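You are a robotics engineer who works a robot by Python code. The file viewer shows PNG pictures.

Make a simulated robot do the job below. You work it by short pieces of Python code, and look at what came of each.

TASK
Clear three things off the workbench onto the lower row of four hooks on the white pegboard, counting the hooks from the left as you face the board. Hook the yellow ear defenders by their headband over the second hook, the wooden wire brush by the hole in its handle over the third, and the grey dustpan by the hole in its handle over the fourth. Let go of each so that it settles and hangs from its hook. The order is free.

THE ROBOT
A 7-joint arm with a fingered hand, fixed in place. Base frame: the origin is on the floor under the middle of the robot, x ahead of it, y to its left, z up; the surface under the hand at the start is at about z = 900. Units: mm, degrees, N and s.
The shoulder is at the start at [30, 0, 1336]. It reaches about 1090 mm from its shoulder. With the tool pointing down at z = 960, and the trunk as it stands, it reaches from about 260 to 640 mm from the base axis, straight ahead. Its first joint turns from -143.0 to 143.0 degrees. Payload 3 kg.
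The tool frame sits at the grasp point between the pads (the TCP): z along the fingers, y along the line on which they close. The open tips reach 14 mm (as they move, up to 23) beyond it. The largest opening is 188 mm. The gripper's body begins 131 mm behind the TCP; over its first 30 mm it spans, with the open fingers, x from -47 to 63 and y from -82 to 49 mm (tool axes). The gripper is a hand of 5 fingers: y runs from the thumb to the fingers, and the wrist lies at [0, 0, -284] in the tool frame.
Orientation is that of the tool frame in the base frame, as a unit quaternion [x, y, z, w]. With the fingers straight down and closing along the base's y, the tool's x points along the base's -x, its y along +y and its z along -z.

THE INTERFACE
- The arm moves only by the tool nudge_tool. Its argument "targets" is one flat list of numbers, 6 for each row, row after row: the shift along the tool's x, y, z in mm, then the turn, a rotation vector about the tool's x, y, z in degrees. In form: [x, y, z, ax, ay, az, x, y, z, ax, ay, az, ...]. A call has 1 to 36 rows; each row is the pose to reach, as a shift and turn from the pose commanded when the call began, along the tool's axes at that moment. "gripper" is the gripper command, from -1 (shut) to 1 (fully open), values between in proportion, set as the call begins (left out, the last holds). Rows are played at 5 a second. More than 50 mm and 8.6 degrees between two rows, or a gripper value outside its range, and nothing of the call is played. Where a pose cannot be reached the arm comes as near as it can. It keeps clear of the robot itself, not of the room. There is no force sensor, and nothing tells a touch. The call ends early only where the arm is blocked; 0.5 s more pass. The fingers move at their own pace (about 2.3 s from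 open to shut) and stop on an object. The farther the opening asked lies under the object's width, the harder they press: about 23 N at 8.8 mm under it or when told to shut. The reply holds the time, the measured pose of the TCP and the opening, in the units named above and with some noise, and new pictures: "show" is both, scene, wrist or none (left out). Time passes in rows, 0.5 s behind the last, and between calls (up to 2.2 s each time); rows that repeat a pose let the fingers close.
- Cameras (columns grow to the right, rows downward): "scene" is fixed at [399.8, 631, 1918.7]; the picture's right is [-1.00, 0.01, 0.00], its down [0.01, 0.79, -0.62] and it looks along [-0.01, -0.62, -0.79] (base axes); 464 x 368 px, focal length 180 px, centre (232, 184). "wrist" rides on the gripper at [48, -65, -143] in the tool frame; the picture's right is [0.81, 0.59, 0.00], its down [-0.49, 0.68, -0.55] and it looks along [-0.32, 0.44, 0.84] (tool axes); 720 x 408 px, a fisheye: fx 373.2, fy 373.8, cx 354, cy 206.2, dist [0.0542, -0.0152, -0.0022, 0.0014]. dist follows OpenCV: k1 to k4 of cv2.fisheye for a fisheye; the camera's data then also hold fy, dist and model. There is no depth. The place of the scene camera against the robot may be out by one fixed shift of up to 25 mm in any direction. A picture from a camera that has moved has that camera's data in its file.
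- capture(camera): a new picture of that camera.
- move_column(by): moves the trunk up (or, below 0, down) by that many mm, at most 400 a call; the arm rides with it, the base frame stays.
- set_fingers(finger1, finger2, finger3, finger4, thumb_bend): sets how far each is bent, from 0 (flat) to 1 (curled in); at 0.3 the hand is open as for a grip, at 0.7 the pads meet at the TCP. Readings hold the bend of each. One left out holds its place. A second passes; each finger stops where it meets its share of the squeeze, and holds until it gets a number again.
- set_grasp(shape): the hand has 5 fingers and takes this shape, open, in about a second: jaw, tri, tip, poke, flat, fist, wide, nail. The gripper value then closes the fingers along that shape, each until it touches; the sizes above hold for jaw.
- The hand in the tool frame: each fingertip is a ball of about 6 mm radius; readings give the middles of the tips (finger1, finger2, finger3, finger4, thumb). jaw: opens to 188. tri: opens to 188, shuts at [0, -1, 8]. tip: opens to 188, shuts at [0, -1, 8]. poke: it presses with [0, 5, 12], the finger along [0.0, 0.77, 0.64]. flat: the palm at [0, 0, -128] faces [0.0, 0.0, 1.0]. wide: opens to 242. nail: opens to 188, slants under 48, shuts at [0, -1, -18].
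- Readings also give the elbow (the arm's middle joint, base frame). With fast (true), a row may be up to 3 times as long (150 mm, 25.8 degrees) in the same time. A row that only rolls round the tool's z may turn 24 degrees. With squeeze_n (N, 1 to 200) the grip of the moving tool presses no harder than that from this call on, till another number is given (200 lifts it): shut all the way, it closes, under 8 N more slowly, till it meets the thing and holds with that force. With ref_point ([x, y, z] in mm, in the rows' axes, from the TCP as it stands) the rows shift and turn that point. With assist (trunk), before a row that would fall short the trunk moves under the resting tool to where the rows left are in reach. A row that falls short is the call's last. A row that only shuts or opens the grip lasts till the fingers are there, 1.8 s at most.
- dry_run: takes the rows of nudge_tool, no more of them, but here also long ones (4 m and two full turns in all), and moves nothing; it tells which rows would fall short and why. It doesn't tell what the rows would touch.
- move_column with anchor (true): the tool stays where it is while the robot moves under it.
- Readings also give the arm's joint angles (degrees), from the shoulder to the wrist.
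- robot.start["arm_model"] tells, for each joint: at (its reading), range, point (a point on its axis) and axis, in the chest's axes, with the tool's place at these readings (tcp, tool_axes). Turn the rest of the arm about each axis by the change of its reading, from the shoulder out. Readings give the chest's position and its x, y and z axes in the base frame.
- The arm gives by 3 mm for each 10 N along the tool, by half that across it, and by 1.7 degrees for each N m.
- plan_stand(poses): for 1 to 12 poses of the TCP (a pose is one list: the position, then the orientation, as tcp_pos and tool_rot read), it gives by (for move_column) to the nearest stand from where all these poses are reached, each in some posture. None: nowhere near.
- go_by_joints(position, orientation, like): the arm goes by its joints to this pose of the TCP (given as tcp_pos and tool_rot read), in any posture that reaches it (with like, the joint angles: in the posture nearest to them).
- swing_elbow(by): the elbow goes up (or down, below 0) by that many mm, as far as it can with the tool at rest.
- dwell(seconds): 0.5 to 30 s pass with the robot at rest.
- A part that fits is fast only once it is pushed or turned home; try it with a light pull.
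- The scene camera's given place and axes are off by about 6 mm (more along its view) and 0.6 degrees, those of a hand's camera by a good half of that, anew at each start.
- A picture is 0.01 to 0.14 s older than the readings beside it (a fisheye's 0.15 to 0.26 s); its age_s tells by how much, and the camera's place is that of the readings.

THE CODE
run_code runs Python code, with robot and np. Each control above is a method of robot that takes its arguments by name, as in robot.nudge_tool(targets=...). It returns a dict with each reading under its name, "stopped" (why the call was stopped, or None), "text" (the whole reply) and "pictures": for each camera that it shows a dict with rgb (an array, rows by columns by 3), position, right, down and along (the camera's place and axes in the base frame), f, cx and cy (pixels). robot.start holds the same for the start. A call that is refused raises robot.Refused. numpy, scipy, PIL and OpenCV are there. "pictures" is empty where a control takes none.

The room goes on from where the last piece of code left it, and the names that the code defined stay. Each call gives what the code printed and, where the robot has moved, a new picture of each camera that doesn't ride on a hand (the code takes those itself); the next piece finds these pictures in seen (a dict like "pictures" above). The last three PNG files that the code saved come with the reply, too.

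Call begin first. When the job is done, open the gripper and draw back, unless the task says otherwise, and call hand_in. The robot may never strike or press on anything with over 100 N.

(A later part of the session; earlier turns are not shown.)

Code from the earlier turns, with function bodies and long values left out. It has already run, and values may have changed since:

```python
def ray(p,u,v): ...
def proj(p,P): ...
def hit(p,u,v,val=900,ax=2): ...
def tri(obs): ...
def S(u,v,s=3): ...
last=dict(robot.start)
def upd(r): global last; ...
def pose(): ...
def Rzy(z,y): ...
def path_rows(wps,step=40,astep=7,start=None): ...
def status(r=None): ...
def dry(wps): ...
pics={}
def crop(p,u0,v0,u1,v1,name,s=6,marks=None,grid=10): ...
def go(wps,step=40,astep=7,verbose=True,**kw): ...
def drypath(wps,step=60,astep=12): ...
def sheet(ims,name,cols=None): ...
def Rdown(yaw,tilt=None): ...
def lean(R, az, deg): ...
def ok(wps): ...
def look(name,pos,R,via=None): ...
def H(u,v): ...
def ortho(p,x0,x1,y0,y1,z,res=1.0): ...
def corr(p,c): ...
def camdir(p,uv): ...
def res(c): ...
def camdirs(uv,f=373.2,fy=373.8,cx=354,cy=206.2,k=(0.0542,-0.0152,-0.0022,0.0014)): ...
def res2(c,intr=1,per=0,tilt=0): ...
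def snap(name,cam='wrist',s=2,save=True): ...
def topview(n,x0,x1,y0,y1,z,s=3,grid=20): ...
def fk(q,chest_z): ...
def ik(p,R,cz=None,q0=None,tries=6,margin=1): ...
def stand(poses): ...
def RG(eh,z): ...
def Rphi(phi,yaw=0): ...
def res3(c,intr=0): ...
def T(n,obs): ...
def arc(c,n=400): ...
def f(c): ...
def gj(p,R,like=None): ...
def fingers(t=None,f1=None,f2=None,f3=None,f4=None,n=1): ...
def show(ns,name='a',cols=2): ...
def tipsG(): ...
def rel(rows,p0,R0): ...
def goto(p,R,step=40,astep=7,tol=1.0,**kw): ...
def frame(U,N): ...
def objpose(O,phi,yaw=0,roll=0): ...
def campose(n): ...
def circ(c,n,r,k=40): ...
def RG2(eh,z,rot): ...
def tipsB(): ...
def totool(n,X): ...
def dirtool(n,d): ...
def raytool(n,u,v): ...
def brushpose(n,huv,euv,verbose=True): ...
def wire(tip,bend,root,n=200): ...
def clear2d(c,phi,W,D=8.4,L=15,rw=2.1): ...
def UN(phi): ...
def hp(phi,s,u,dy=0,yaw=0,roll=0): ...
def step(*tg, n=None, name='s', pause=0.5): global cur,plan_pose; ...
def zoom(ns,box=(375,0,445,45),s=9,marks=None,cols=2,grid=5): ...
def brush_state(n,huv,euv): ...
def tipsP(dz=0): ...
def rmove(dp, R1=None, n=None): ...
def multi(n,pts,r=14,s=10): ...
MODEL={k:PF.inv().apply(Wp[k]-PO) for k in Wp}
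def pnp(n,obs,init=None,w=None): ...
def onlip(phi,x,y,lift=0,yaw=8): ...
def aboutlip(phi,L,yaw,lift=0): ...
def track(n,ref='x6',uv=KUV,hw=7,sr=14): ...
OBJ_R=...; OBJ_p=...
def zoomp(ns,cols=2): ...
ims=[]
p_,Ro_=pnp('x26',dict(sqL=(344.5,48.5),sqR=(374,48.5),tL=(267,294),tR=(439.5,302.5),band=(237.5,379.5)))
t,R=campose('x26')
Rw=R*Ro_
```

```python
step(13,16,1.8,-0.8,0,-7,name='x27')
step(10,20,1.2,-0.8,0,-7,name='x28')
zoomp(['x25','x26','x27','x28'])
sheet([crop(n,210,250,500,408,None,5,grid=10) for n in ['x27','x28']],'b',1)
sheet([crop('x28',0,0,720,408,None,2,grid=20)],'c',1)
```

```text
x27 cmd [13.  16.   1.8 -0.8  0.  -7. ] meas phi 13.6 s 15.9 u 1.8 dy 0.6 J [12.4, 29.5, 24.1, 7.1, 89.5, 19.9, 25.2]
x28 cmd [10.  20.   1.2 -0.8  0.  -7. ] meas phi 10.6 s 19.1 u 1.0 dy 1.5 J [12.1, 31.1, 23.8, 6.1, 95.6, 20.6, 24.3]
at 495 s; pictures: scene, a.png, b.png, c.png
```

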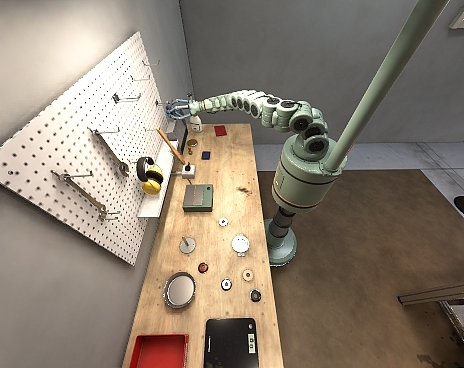

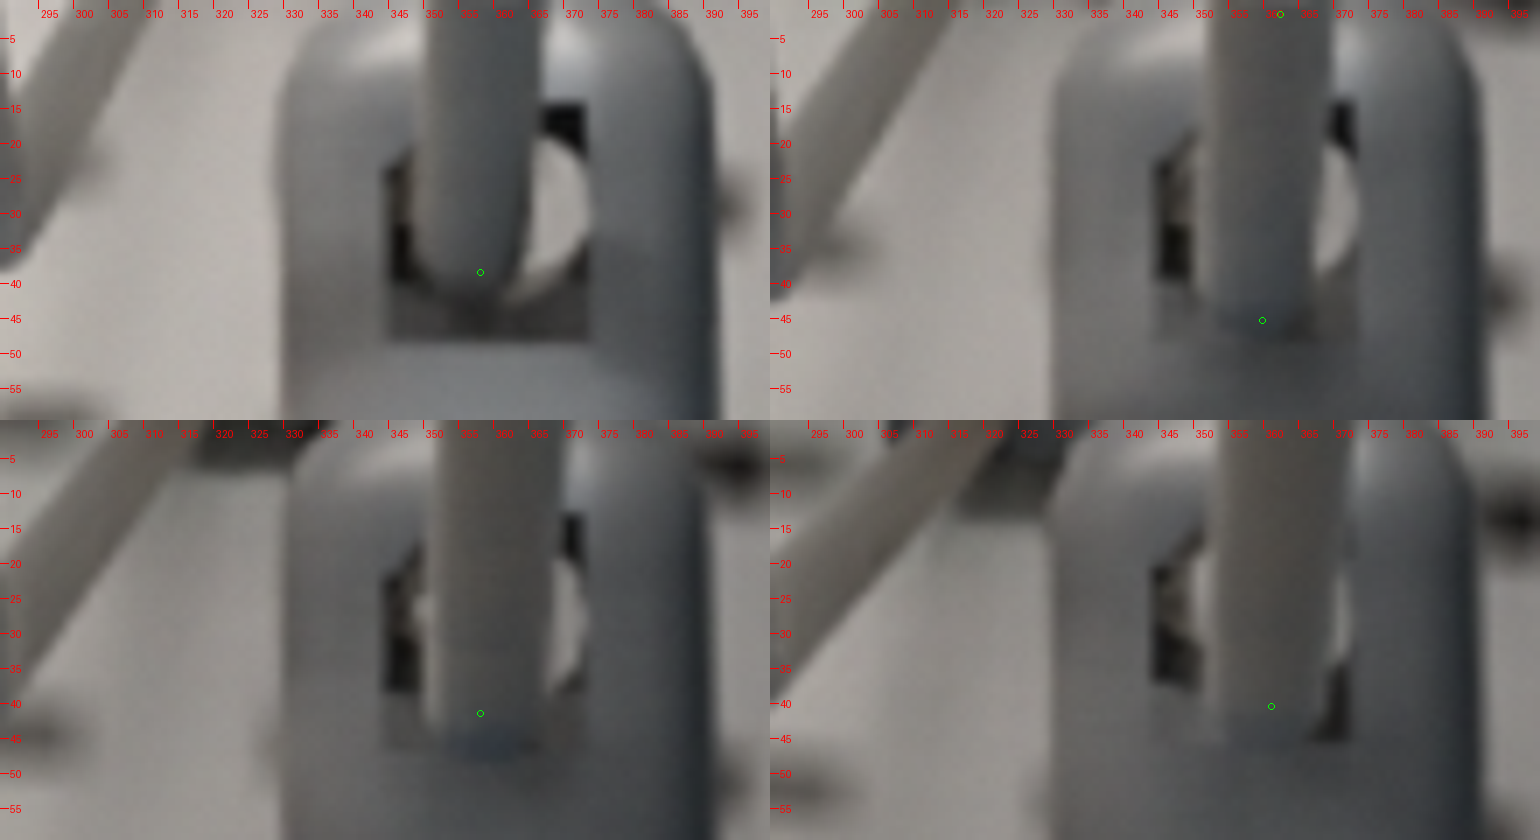

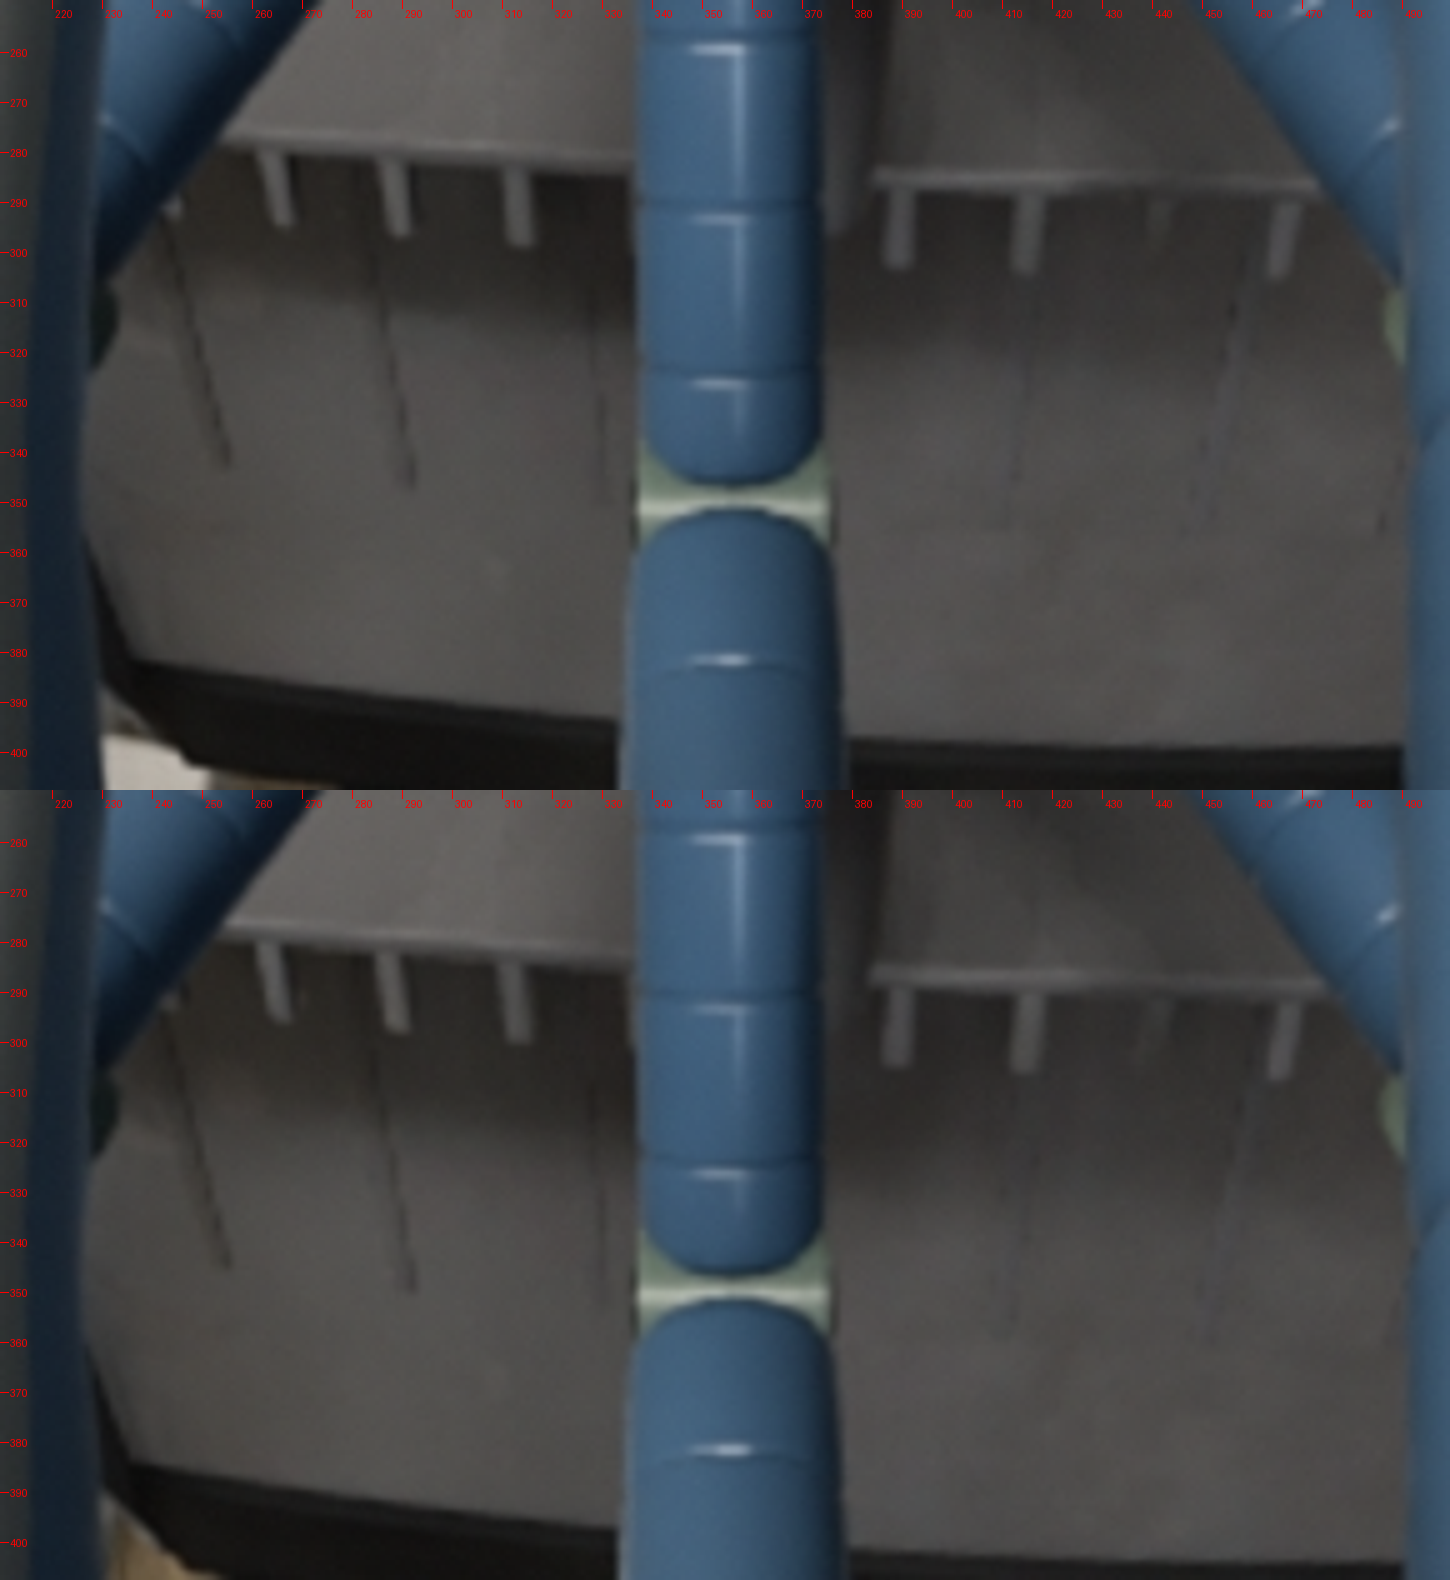

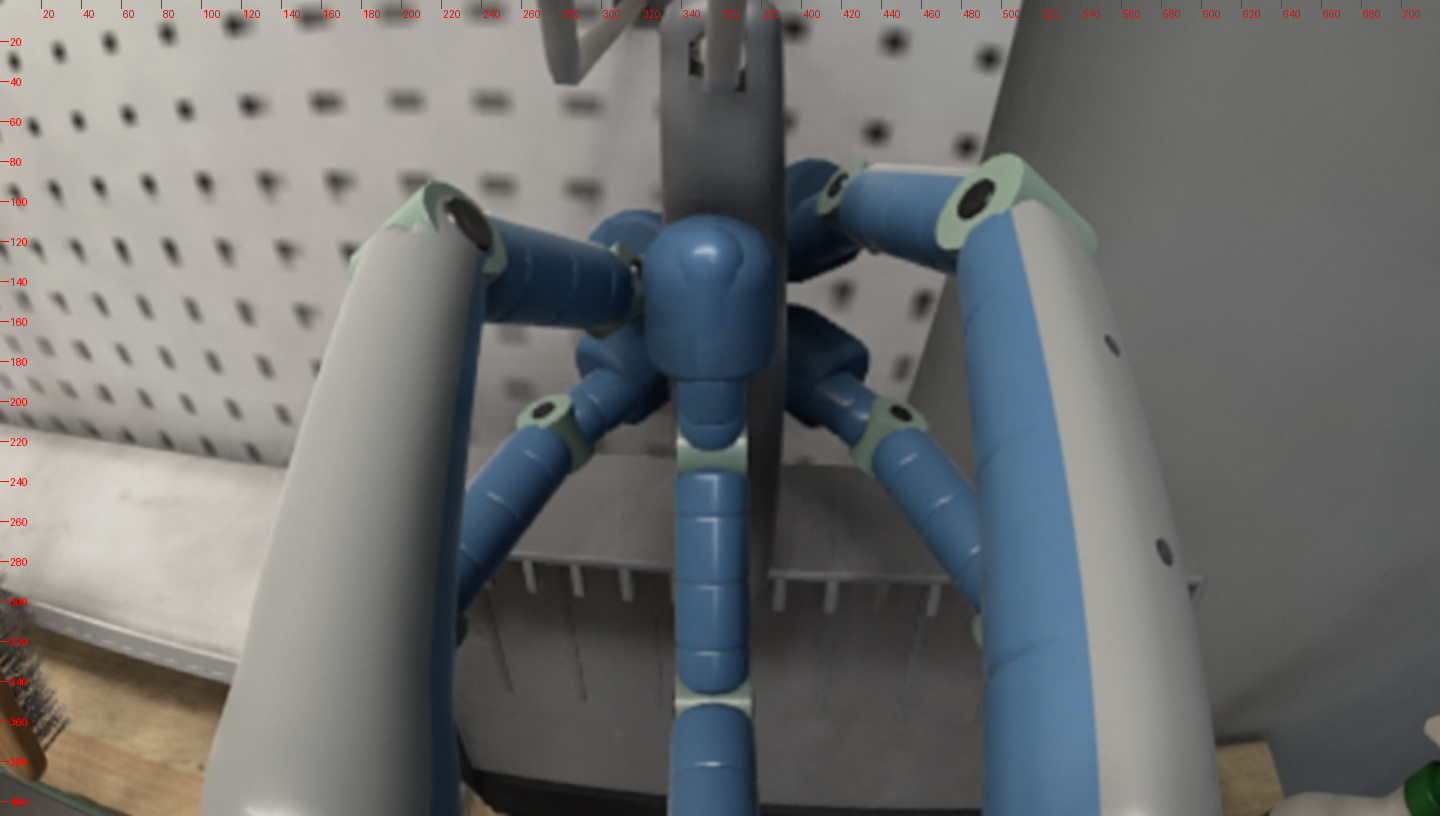

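```python
p_,Ro_=pnp('x28',dict(sqL=(344.5,46),sqR=(373.5,45.7),tL=(266,296),tR=(440,307),band=(236,384)))
step(8,20,0.3,-0.8,0,-5.5,name='x29')
t,R=campose('x29')
print(np.round(t+R.apply(np.array(last['fingertips'])),1), last['bend'])
sheet([crop('x29',0,0,720,408,None,2,grid=20)],'c',1)
p=robot.capture(camera='scene')['pictures']['scene']
crop(p,130,80,240,190,'b',9,grid=10)
```

```text
x28 hole(tool) [ 39.1 -49.9 -17.4] rot vs grasp [-5.9  4.5  0.2] hole(world) [ 761.  -398.7 1381.3] phi 14.4 lip z [1039.2 1066.6] res [-0.2 -0.2 -0.1  0.2  0.7  0.   0.2  0.1 -0.6 -0.1]
x29 cmd [ 8.  20.   0.3 -0.8  0.  -5.5] meas phi 8.5 s 20.4 u 0.9 dy -0.0 J [12.0, 31.7, 23.6, 6.0, 99.8, 20.9, 23.7]
[[ 783.2 -412.2 1333.5]
 [ 778.5 -412.2 1312. ]
 [ 744.6 -400.3 1349.7]
 [ 776.2 -394.5 1313.3]
 [ 781.2 -392.2 1325.6]] [0.63, 0.68, 0.86, 0.7, 0.68]
at 496 s; pictures: scene, c.png, b.png
```

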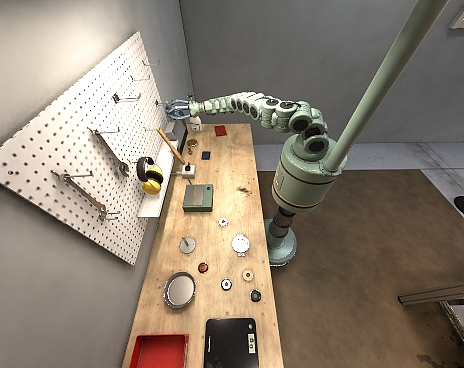

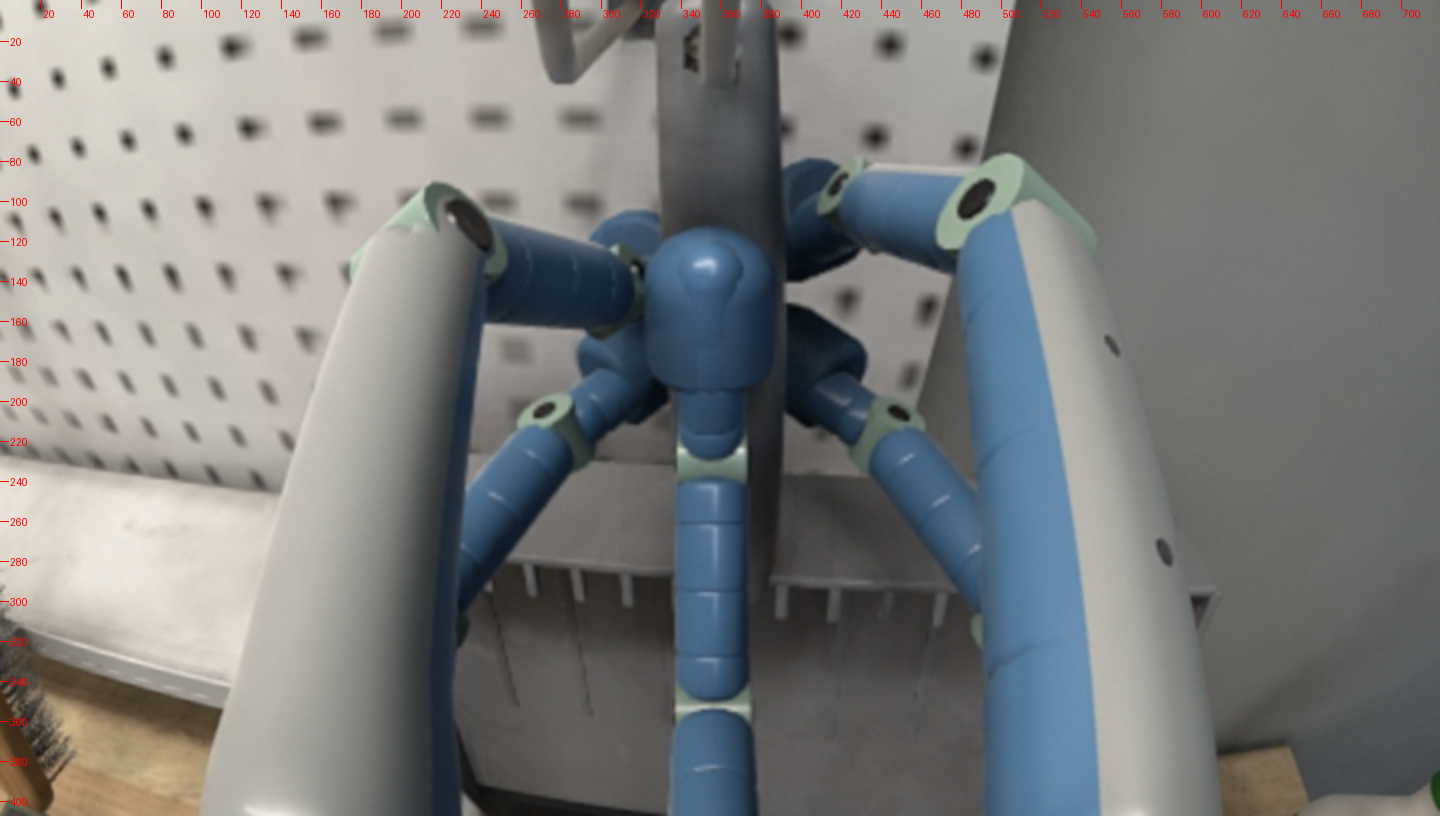

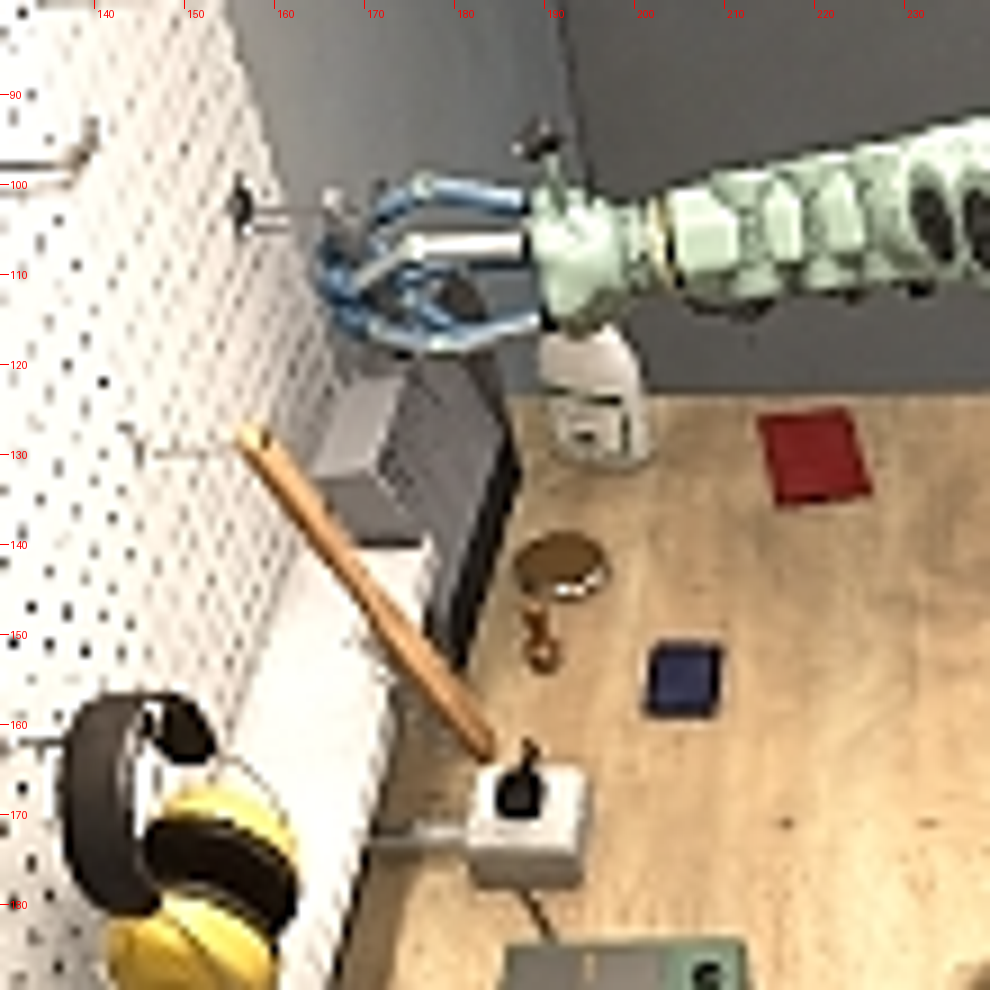

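```python
fingers(t=.52,f1=.50,f2=.54,f4=.55,n=3)
snap('y1',save=False)
t,R=campose('y1')
print(np.round(t+R.apply(np.array(last['fingertips'])),1), last['bend'])
sheet([crop('y1',0,0,720,408,None,2,grid=20)],'c',1)
p=robot.capture(camera='scene')['pictures']['scene']
crop(p,130,80,240,190,'b',9,grid=10)
```

```text
bend [0.5, 0.54, 0.85, 0.55, 0.52] tips(grip frame) [[43.4, 31.1, 7.9], [-14.5, 40.7, 6.7], [27.1, -0.1, -26.3], [-12.8, -39.9, 6.8], [40.1, -29.2, 8.1]]
[[ 785.6 -428.6 1360.3]
 [ 777.9 -441.8 1303.7]
 [ 748.4 -399.7 1346.5]
 [ 774.6 -361.3 1300.7]
 [ 782.8 -368.7 1353.6]] [0.5, 0.54, 0.85, 0.55, 0.52]
at 499 s; pictures: scene, c.png, b.png
```

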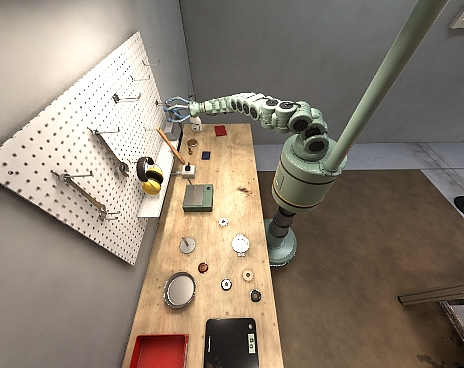

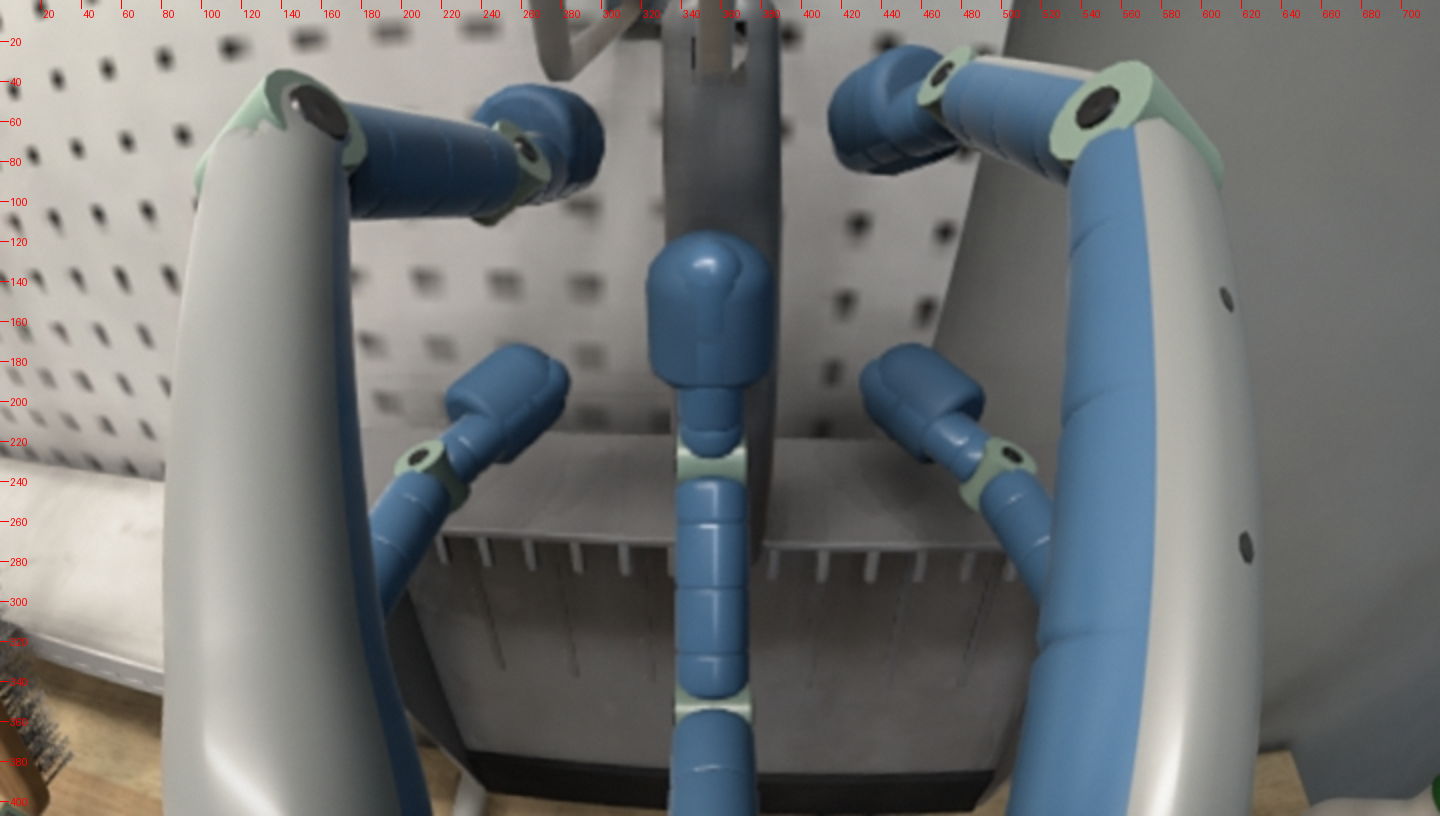

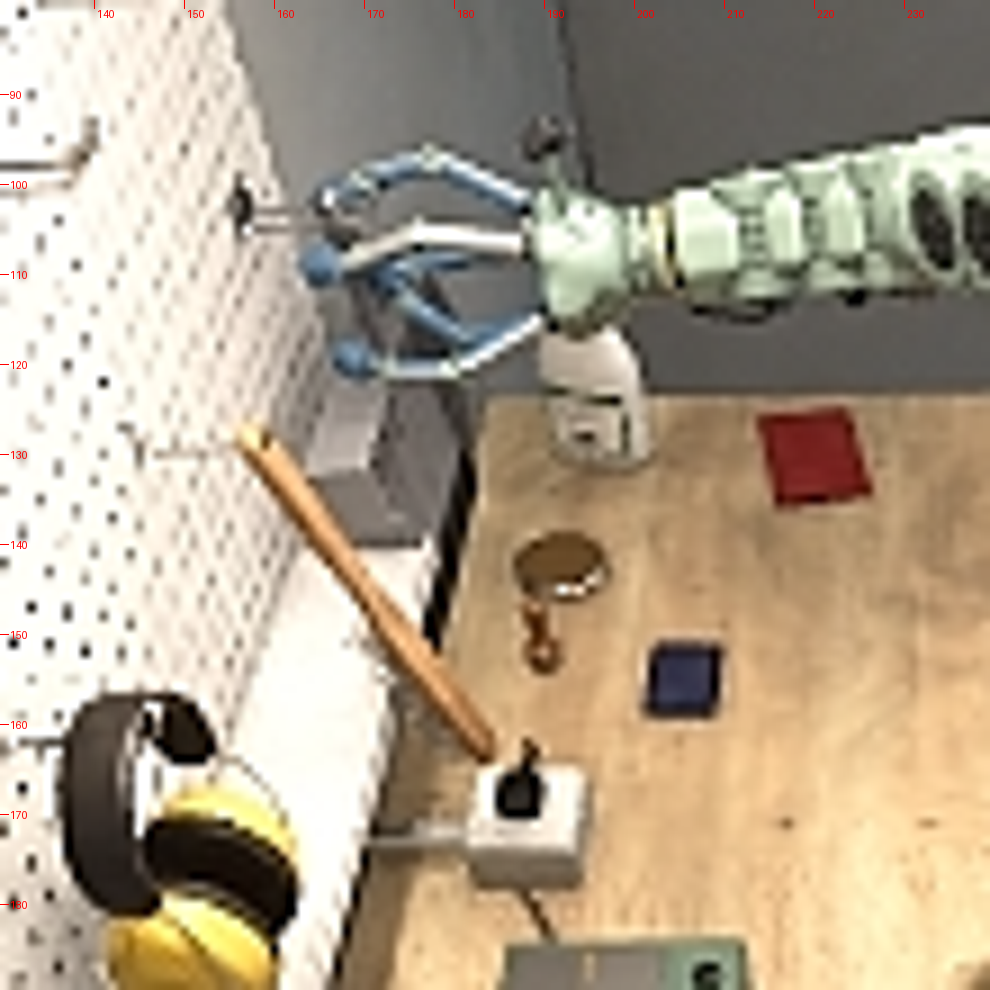

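```python
p0,R0=pose()
wps=[(p0+[-40,0,0],R0),(p0+[-75,0,0],R0)]
print(ok(wps))
go([wps[0]],step=6); snap('y2',save=False)
go([(p0+[-70,0,0],R0)],step=8); snap('y3',save=False)
sheet([crop('y2',0,0,720,408,None,2,grid=20),crop('y3',0,0,720,408,None,2,grid=20)],'c',1)
```

```text
True
t 500.7 pos [732.6, -399.9, 1316.9] z [0.992, 0.036, -0.123] y [-0.072, -0.637, -0.767] w 44.9 J [7.5, 30.0, 29.3, 8.3, 96.0, 22.6, 17.8] trunk [-455.0, 35.0] stopped None
t 501.9 pos [698.1, -400.3, 1315.2] z [0.991, 0.043, -0.123] y [-0.068, -0.637, -0.768] w 44.9 J [12.2, 27.4, 29.8, 11.4, 90.5, 23.0, 9.0] trunk [-455.0, 35.0] stopped None
at 502 s; pictures: scene, c.png
```

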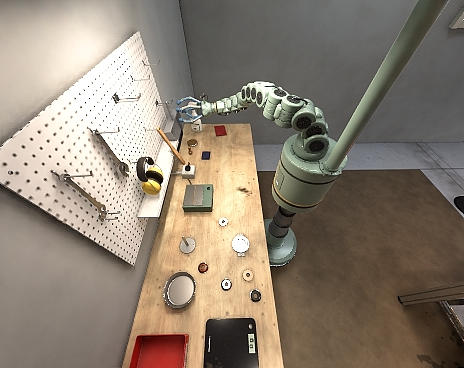

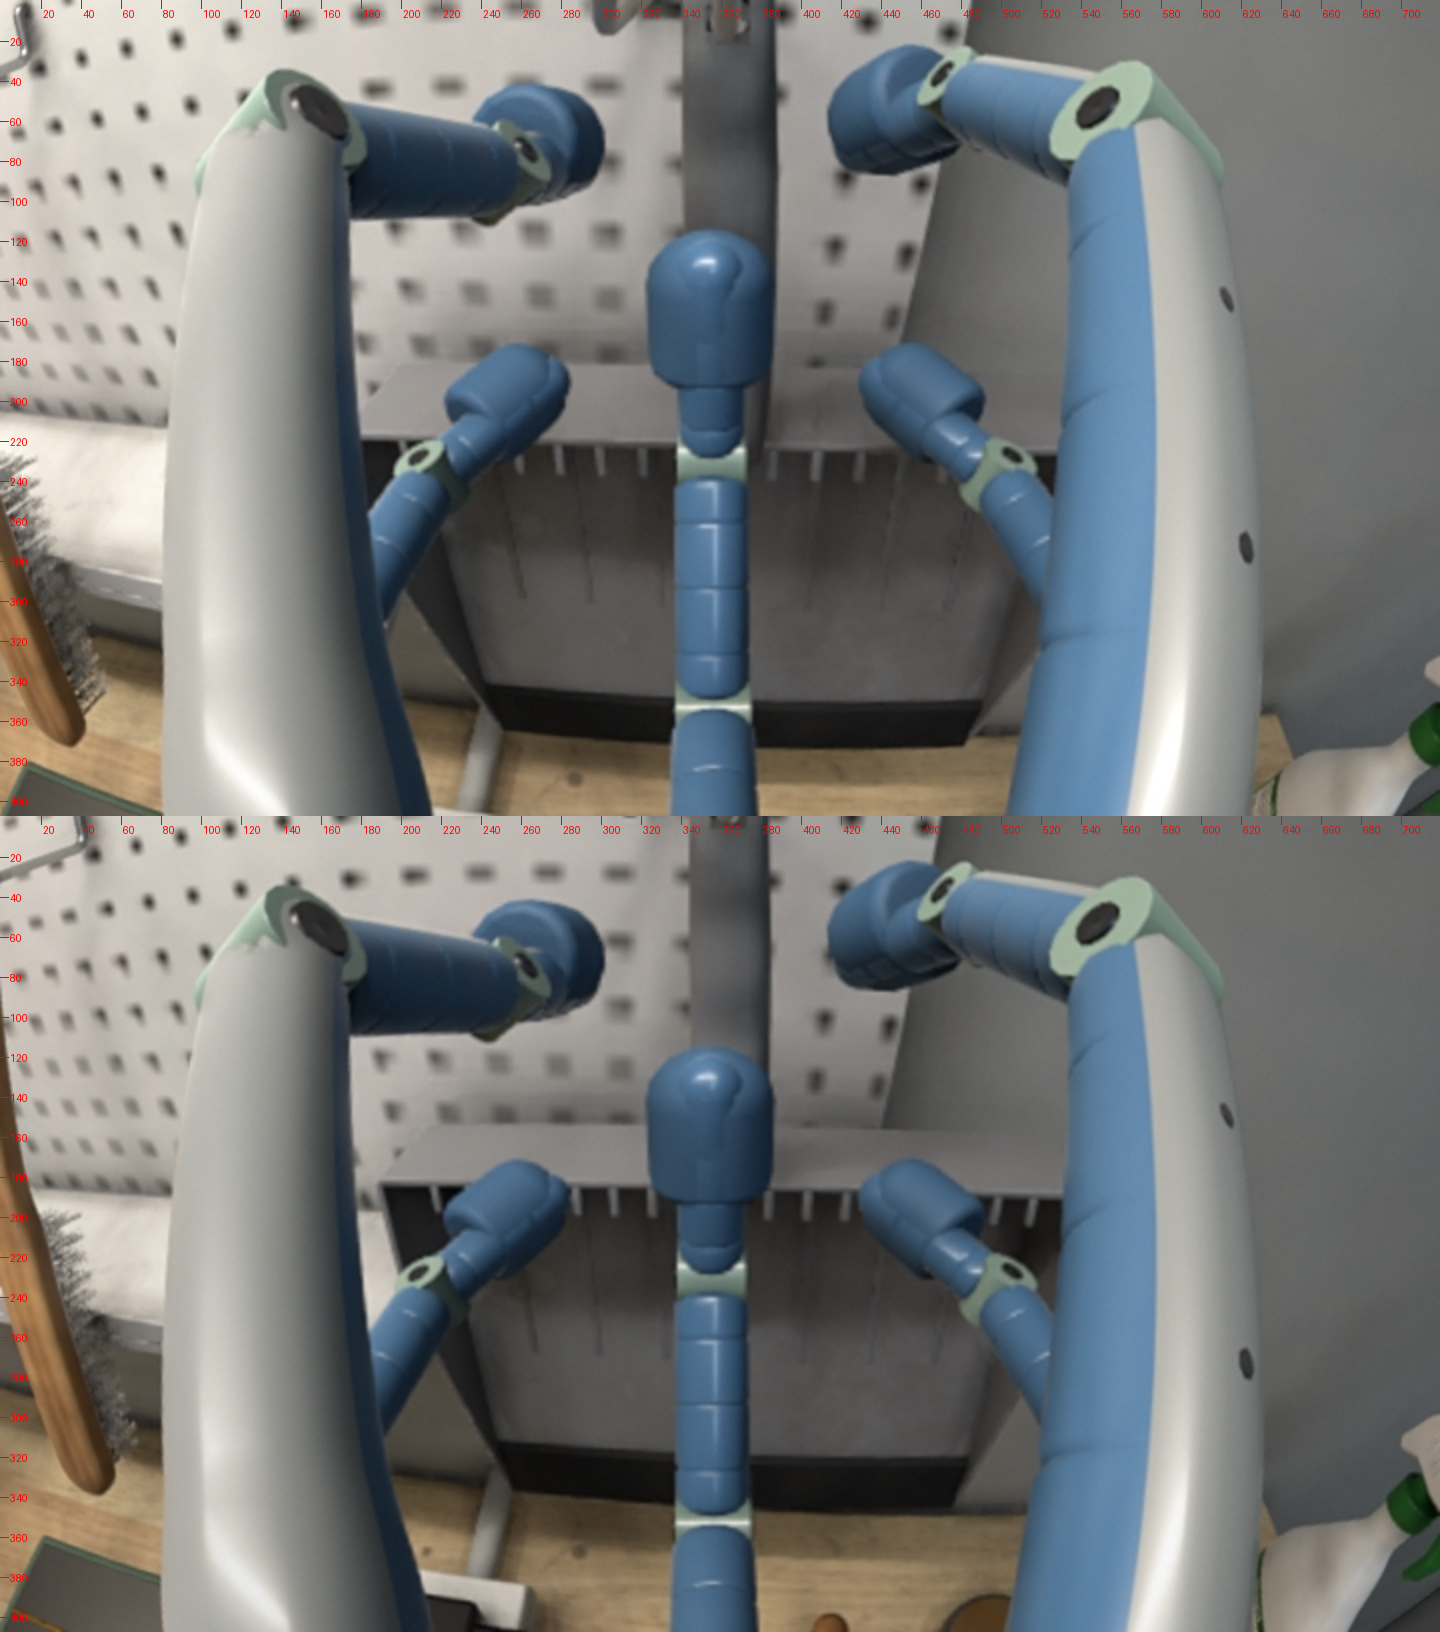

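```python
p0,R0=pose()
for tg in [((640,-400,1340),Rphi(10,0)),((620,-400,1400),Rphi(10,0)),((600,-400,1420),Rphi(10,10)),((600,-350,1450),Rphi(10,20)),((560,-400,1450),Rphi(15,20)),((560,-300,1450),Rphi(20,0)),((560,-134,1450),Rphi(20,0))]:
    print(tg[0],ok([(p0+[-25,0,0],R0),(np.array(tg[0],float),tg[1])]))
```

```text
(640, -400, 1340) True
(620, -400, 1400) True
(600, -400, 1420) True
(600, -350, 1450) True
(560, -400, 1450) True
(560, -300, 1450) True
would fall short: row 7 (row 7: joint 4 at its end (1 is at the shoulder); short by 52.0 mm and 2.0 degrees; the last pose is in reach with the trunk moved by -100.0 mm; with assist the robot looks for a place from which the rows are in reach)
fingertips at the last pose, as now bent (base frame): [[584.0, -167.0, 1488.0], [564.0, -176.0, 1436.0], [547.0, -135.0, 1485.0], [564.0, -95.0, 1436.0], [583.0, -107.0, 1485.0]]
(560, -134, 1450) False
at 502 s; pictures: scene
```

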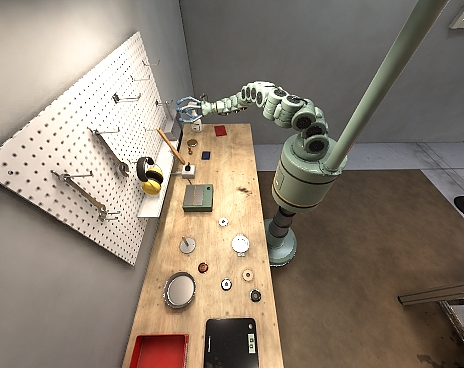

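```python
p0,R0=pose()
go([(p0+[-25,0,0],R0),(np.array([600,-400,1400.]),Rphi(5,5))],step=20,astep=4)
upd(robot.set_grasp(shape='jaw')); upd(robot.dwell(seconds=2))
snap('z1',save=False); status(); print(last['bend'])
sheet([crop('z1',0,0,720,408,None,2,grid=20)],'c',1)
```

```text
t 504.0 pos [600.5, -402.8, 1401.2] z [0.992, 0.085, -0.093] y [-0.025, -0.59, -0.807] w 44.9 J [34.4, 19.0, 28.1, 18.9, 69.9, 21.4, 3.4] trunk [-455.0, 35.0] stopped None
t 506.9 pos [600.5, -402.9, 1400.9] z [0.992, 0.088, -0.092] y [-0.022, -0.59, -0.807] w 187.8 J [34.4, 19.1, 28.0, 18.8, 70.0, 21.5, 3.5] trunk [-455.0, 35.0] stopped None
[0.3, 0.3, 0.3, 0.3, 0.3]
at 507 s; pictures: scene, c.png
```

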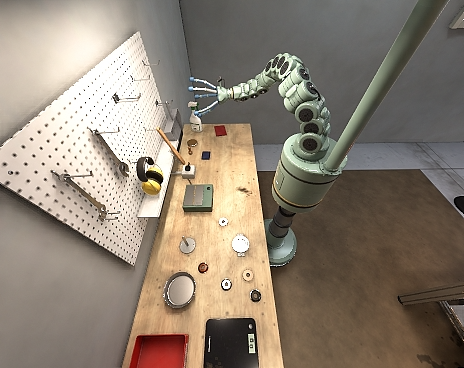

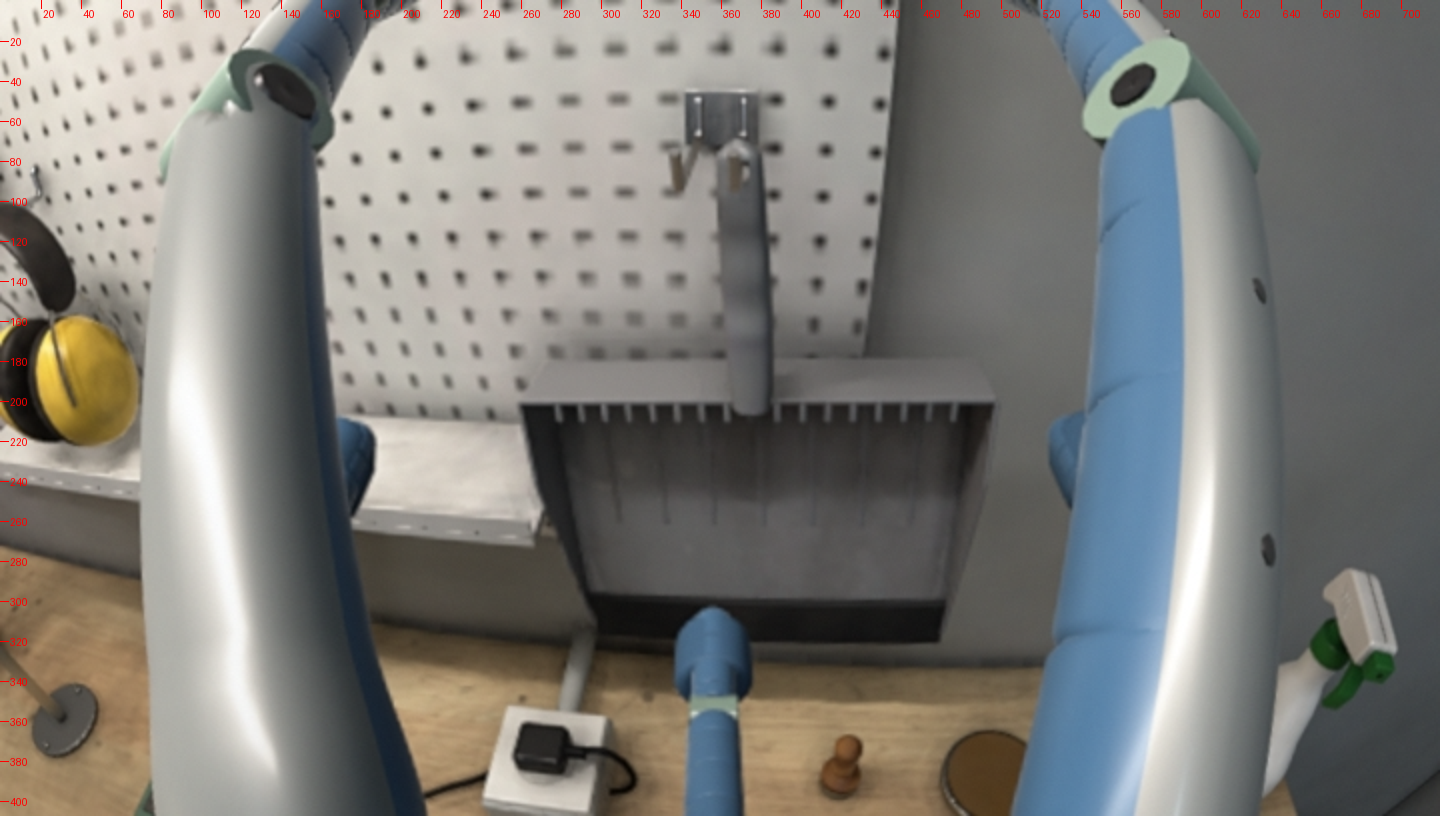

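```python
tg=(np.array([590,-330,1440.]),Rphi(8,38))
if ok([tg]):
    go([tg],step=25,astep=5); upd(robot.dwell(seconds=2)); snap('z2',save=False)
    sheet([crop('z2',0,0,720,408,None,2,grid=20)],'c',1)
p=robot.capture(camera='scene')['pictures']['scene']
sheet([crop(robot.start['pictures']['scene'],40,60,300,368,None,3,grid=0),crop(p,40,60,300,368,None,3,grid=0)],'b',2)
```

```text
t 509.0 pos [590.9, -329.1, 1439.1] z [0.779, 0.611, -0.14] y [0.275, -0.535, -0.799] w 187.8 J [42.0, 25.6, 15.9, 7.2, 69.0, 35.1, 33.3] trunk [-455.0, 35.0] stopped None
at 511 s; pictures: scene, c.png, b.png
```

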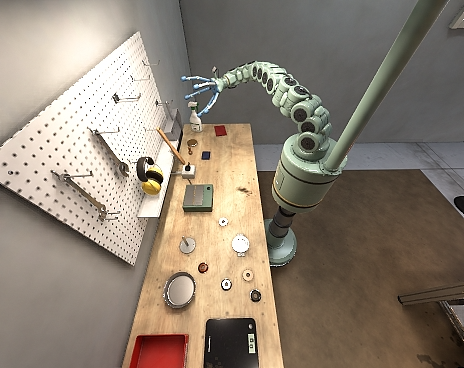

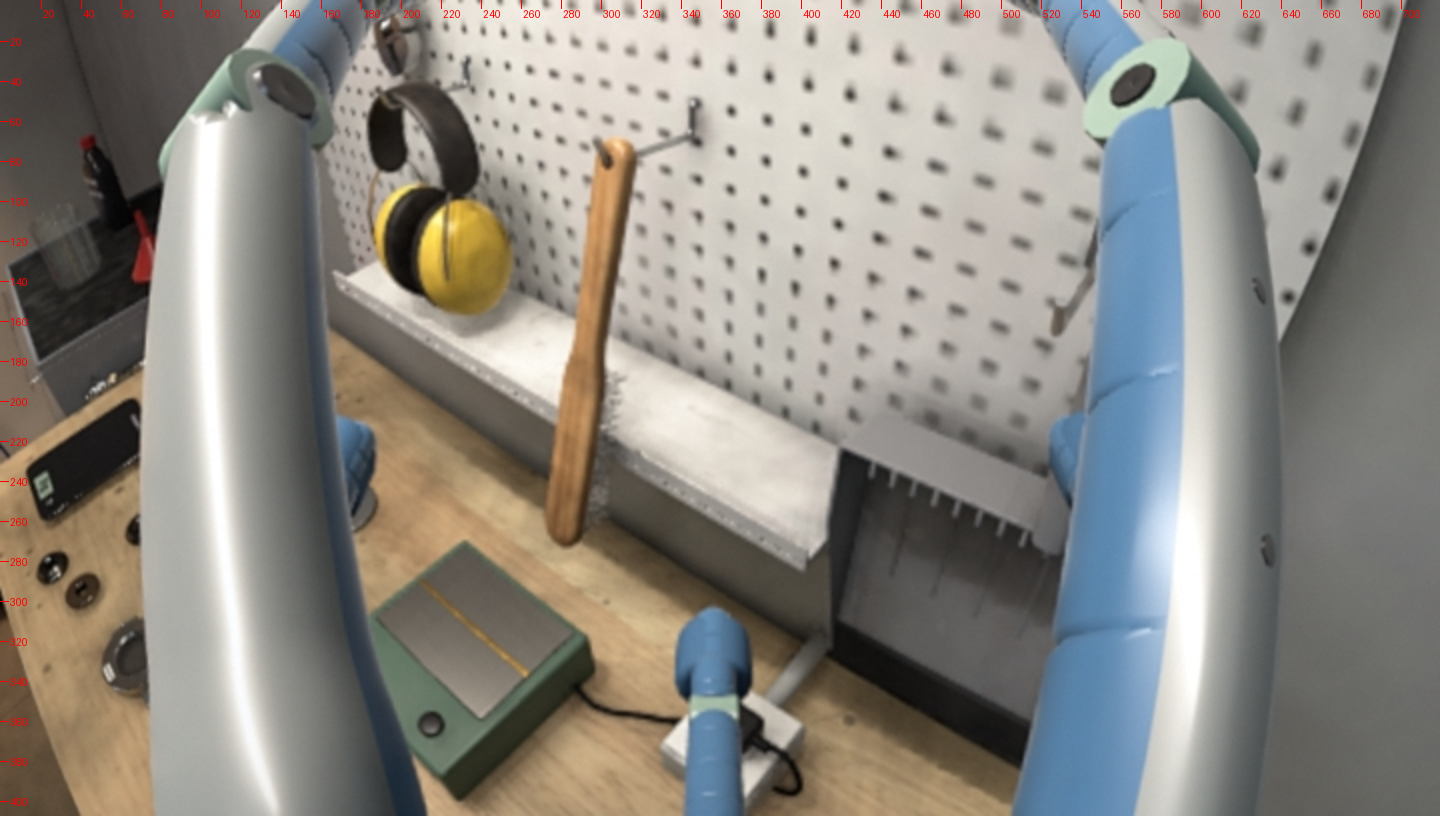

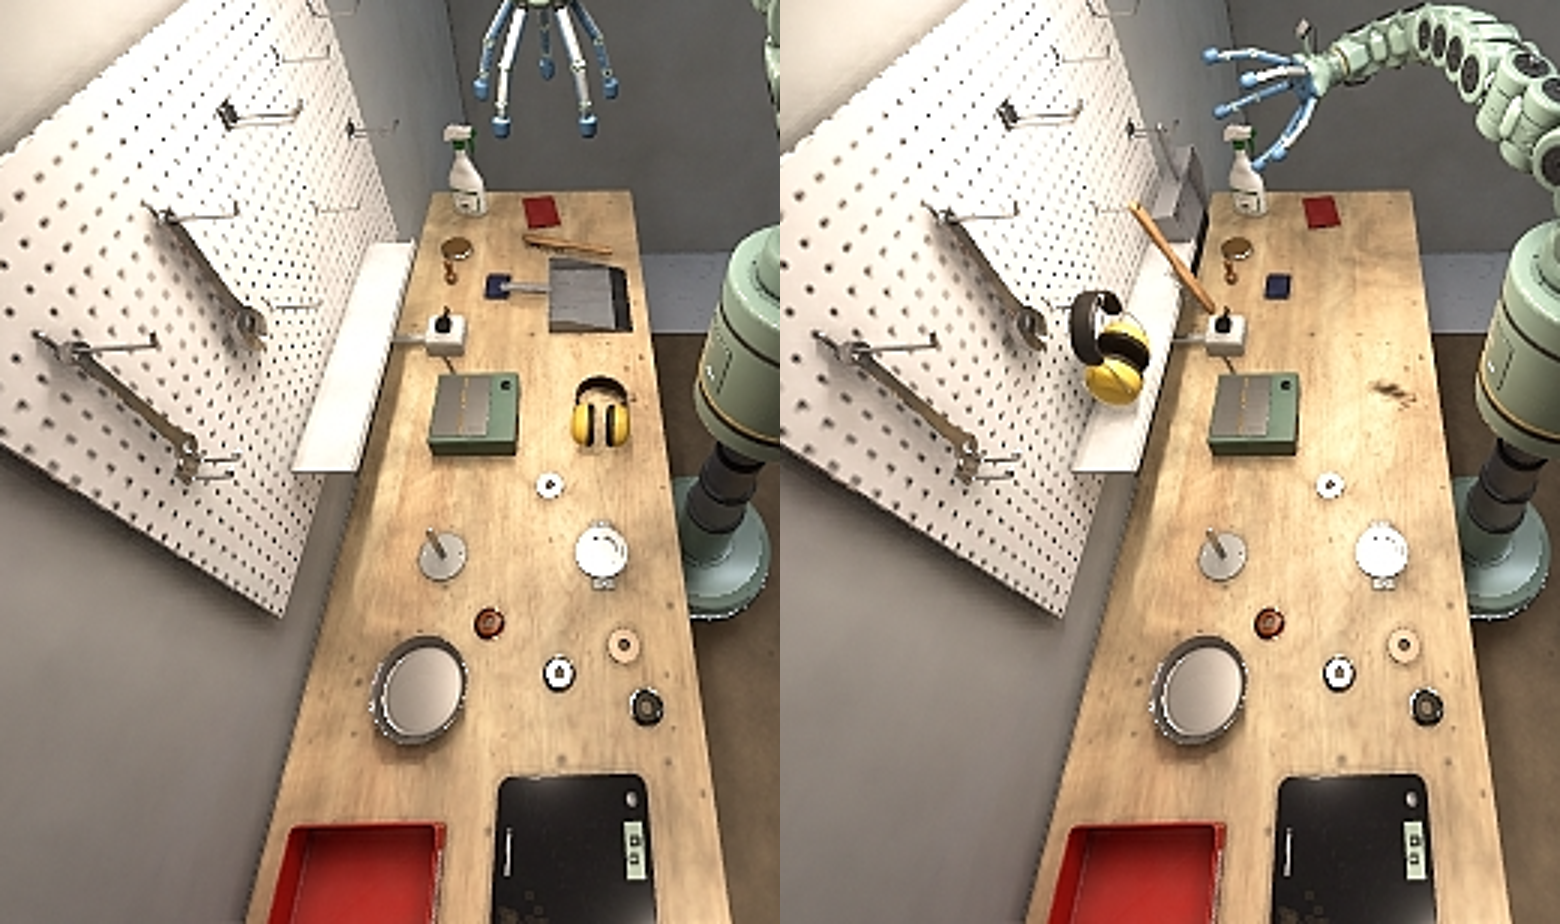

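```python
a=robot.capture(camera='scene')['pictures']['scene']
tg=(np.array([530,-400,1460.]),Rphi(15,25))
if ok([tg]): go([tg],step=25,astep=5)
snap('z3',save=False)
upd(robot.dwell(seconds=10)); snap('z4',save=False)
b=robot.capture(camera='scene')['pictures']['scene']
sheet([crop('z3',120,0,600,340,None,2,grid=0),crop('z4',120,0,600,340,None,2,grid=0)],'c',2)
sheet([crop(a,120,90,210,220,None,7,grid=0),crop(b,120,90,210,220,None,7,grid=0)],'b',2)
status()
```

```text
t 512.2 pos [529.6, -399.1, 1461.7] z [0.878, 0.406, -0.255] y [0.06, -0.621, -0.781] w 187.8 J [46.3, 20.1, 19.4, 11.2, 53.8, 31.2, 32.4] trunk [-455.0, 35.0] stopped None
t 522.2 pos [529.8, -399.1, 1461.9] z [0.878, 0.406, -0.255] y [0.06, -0.621, -0.781] w 187.8 J [46.4, 20.2, 19.3, 11.1, 53.9, 31.2, 32.5] trunk [-455.0, 35.0] stopped None
at 522 s; pictures: scene, c.png, b.png
```

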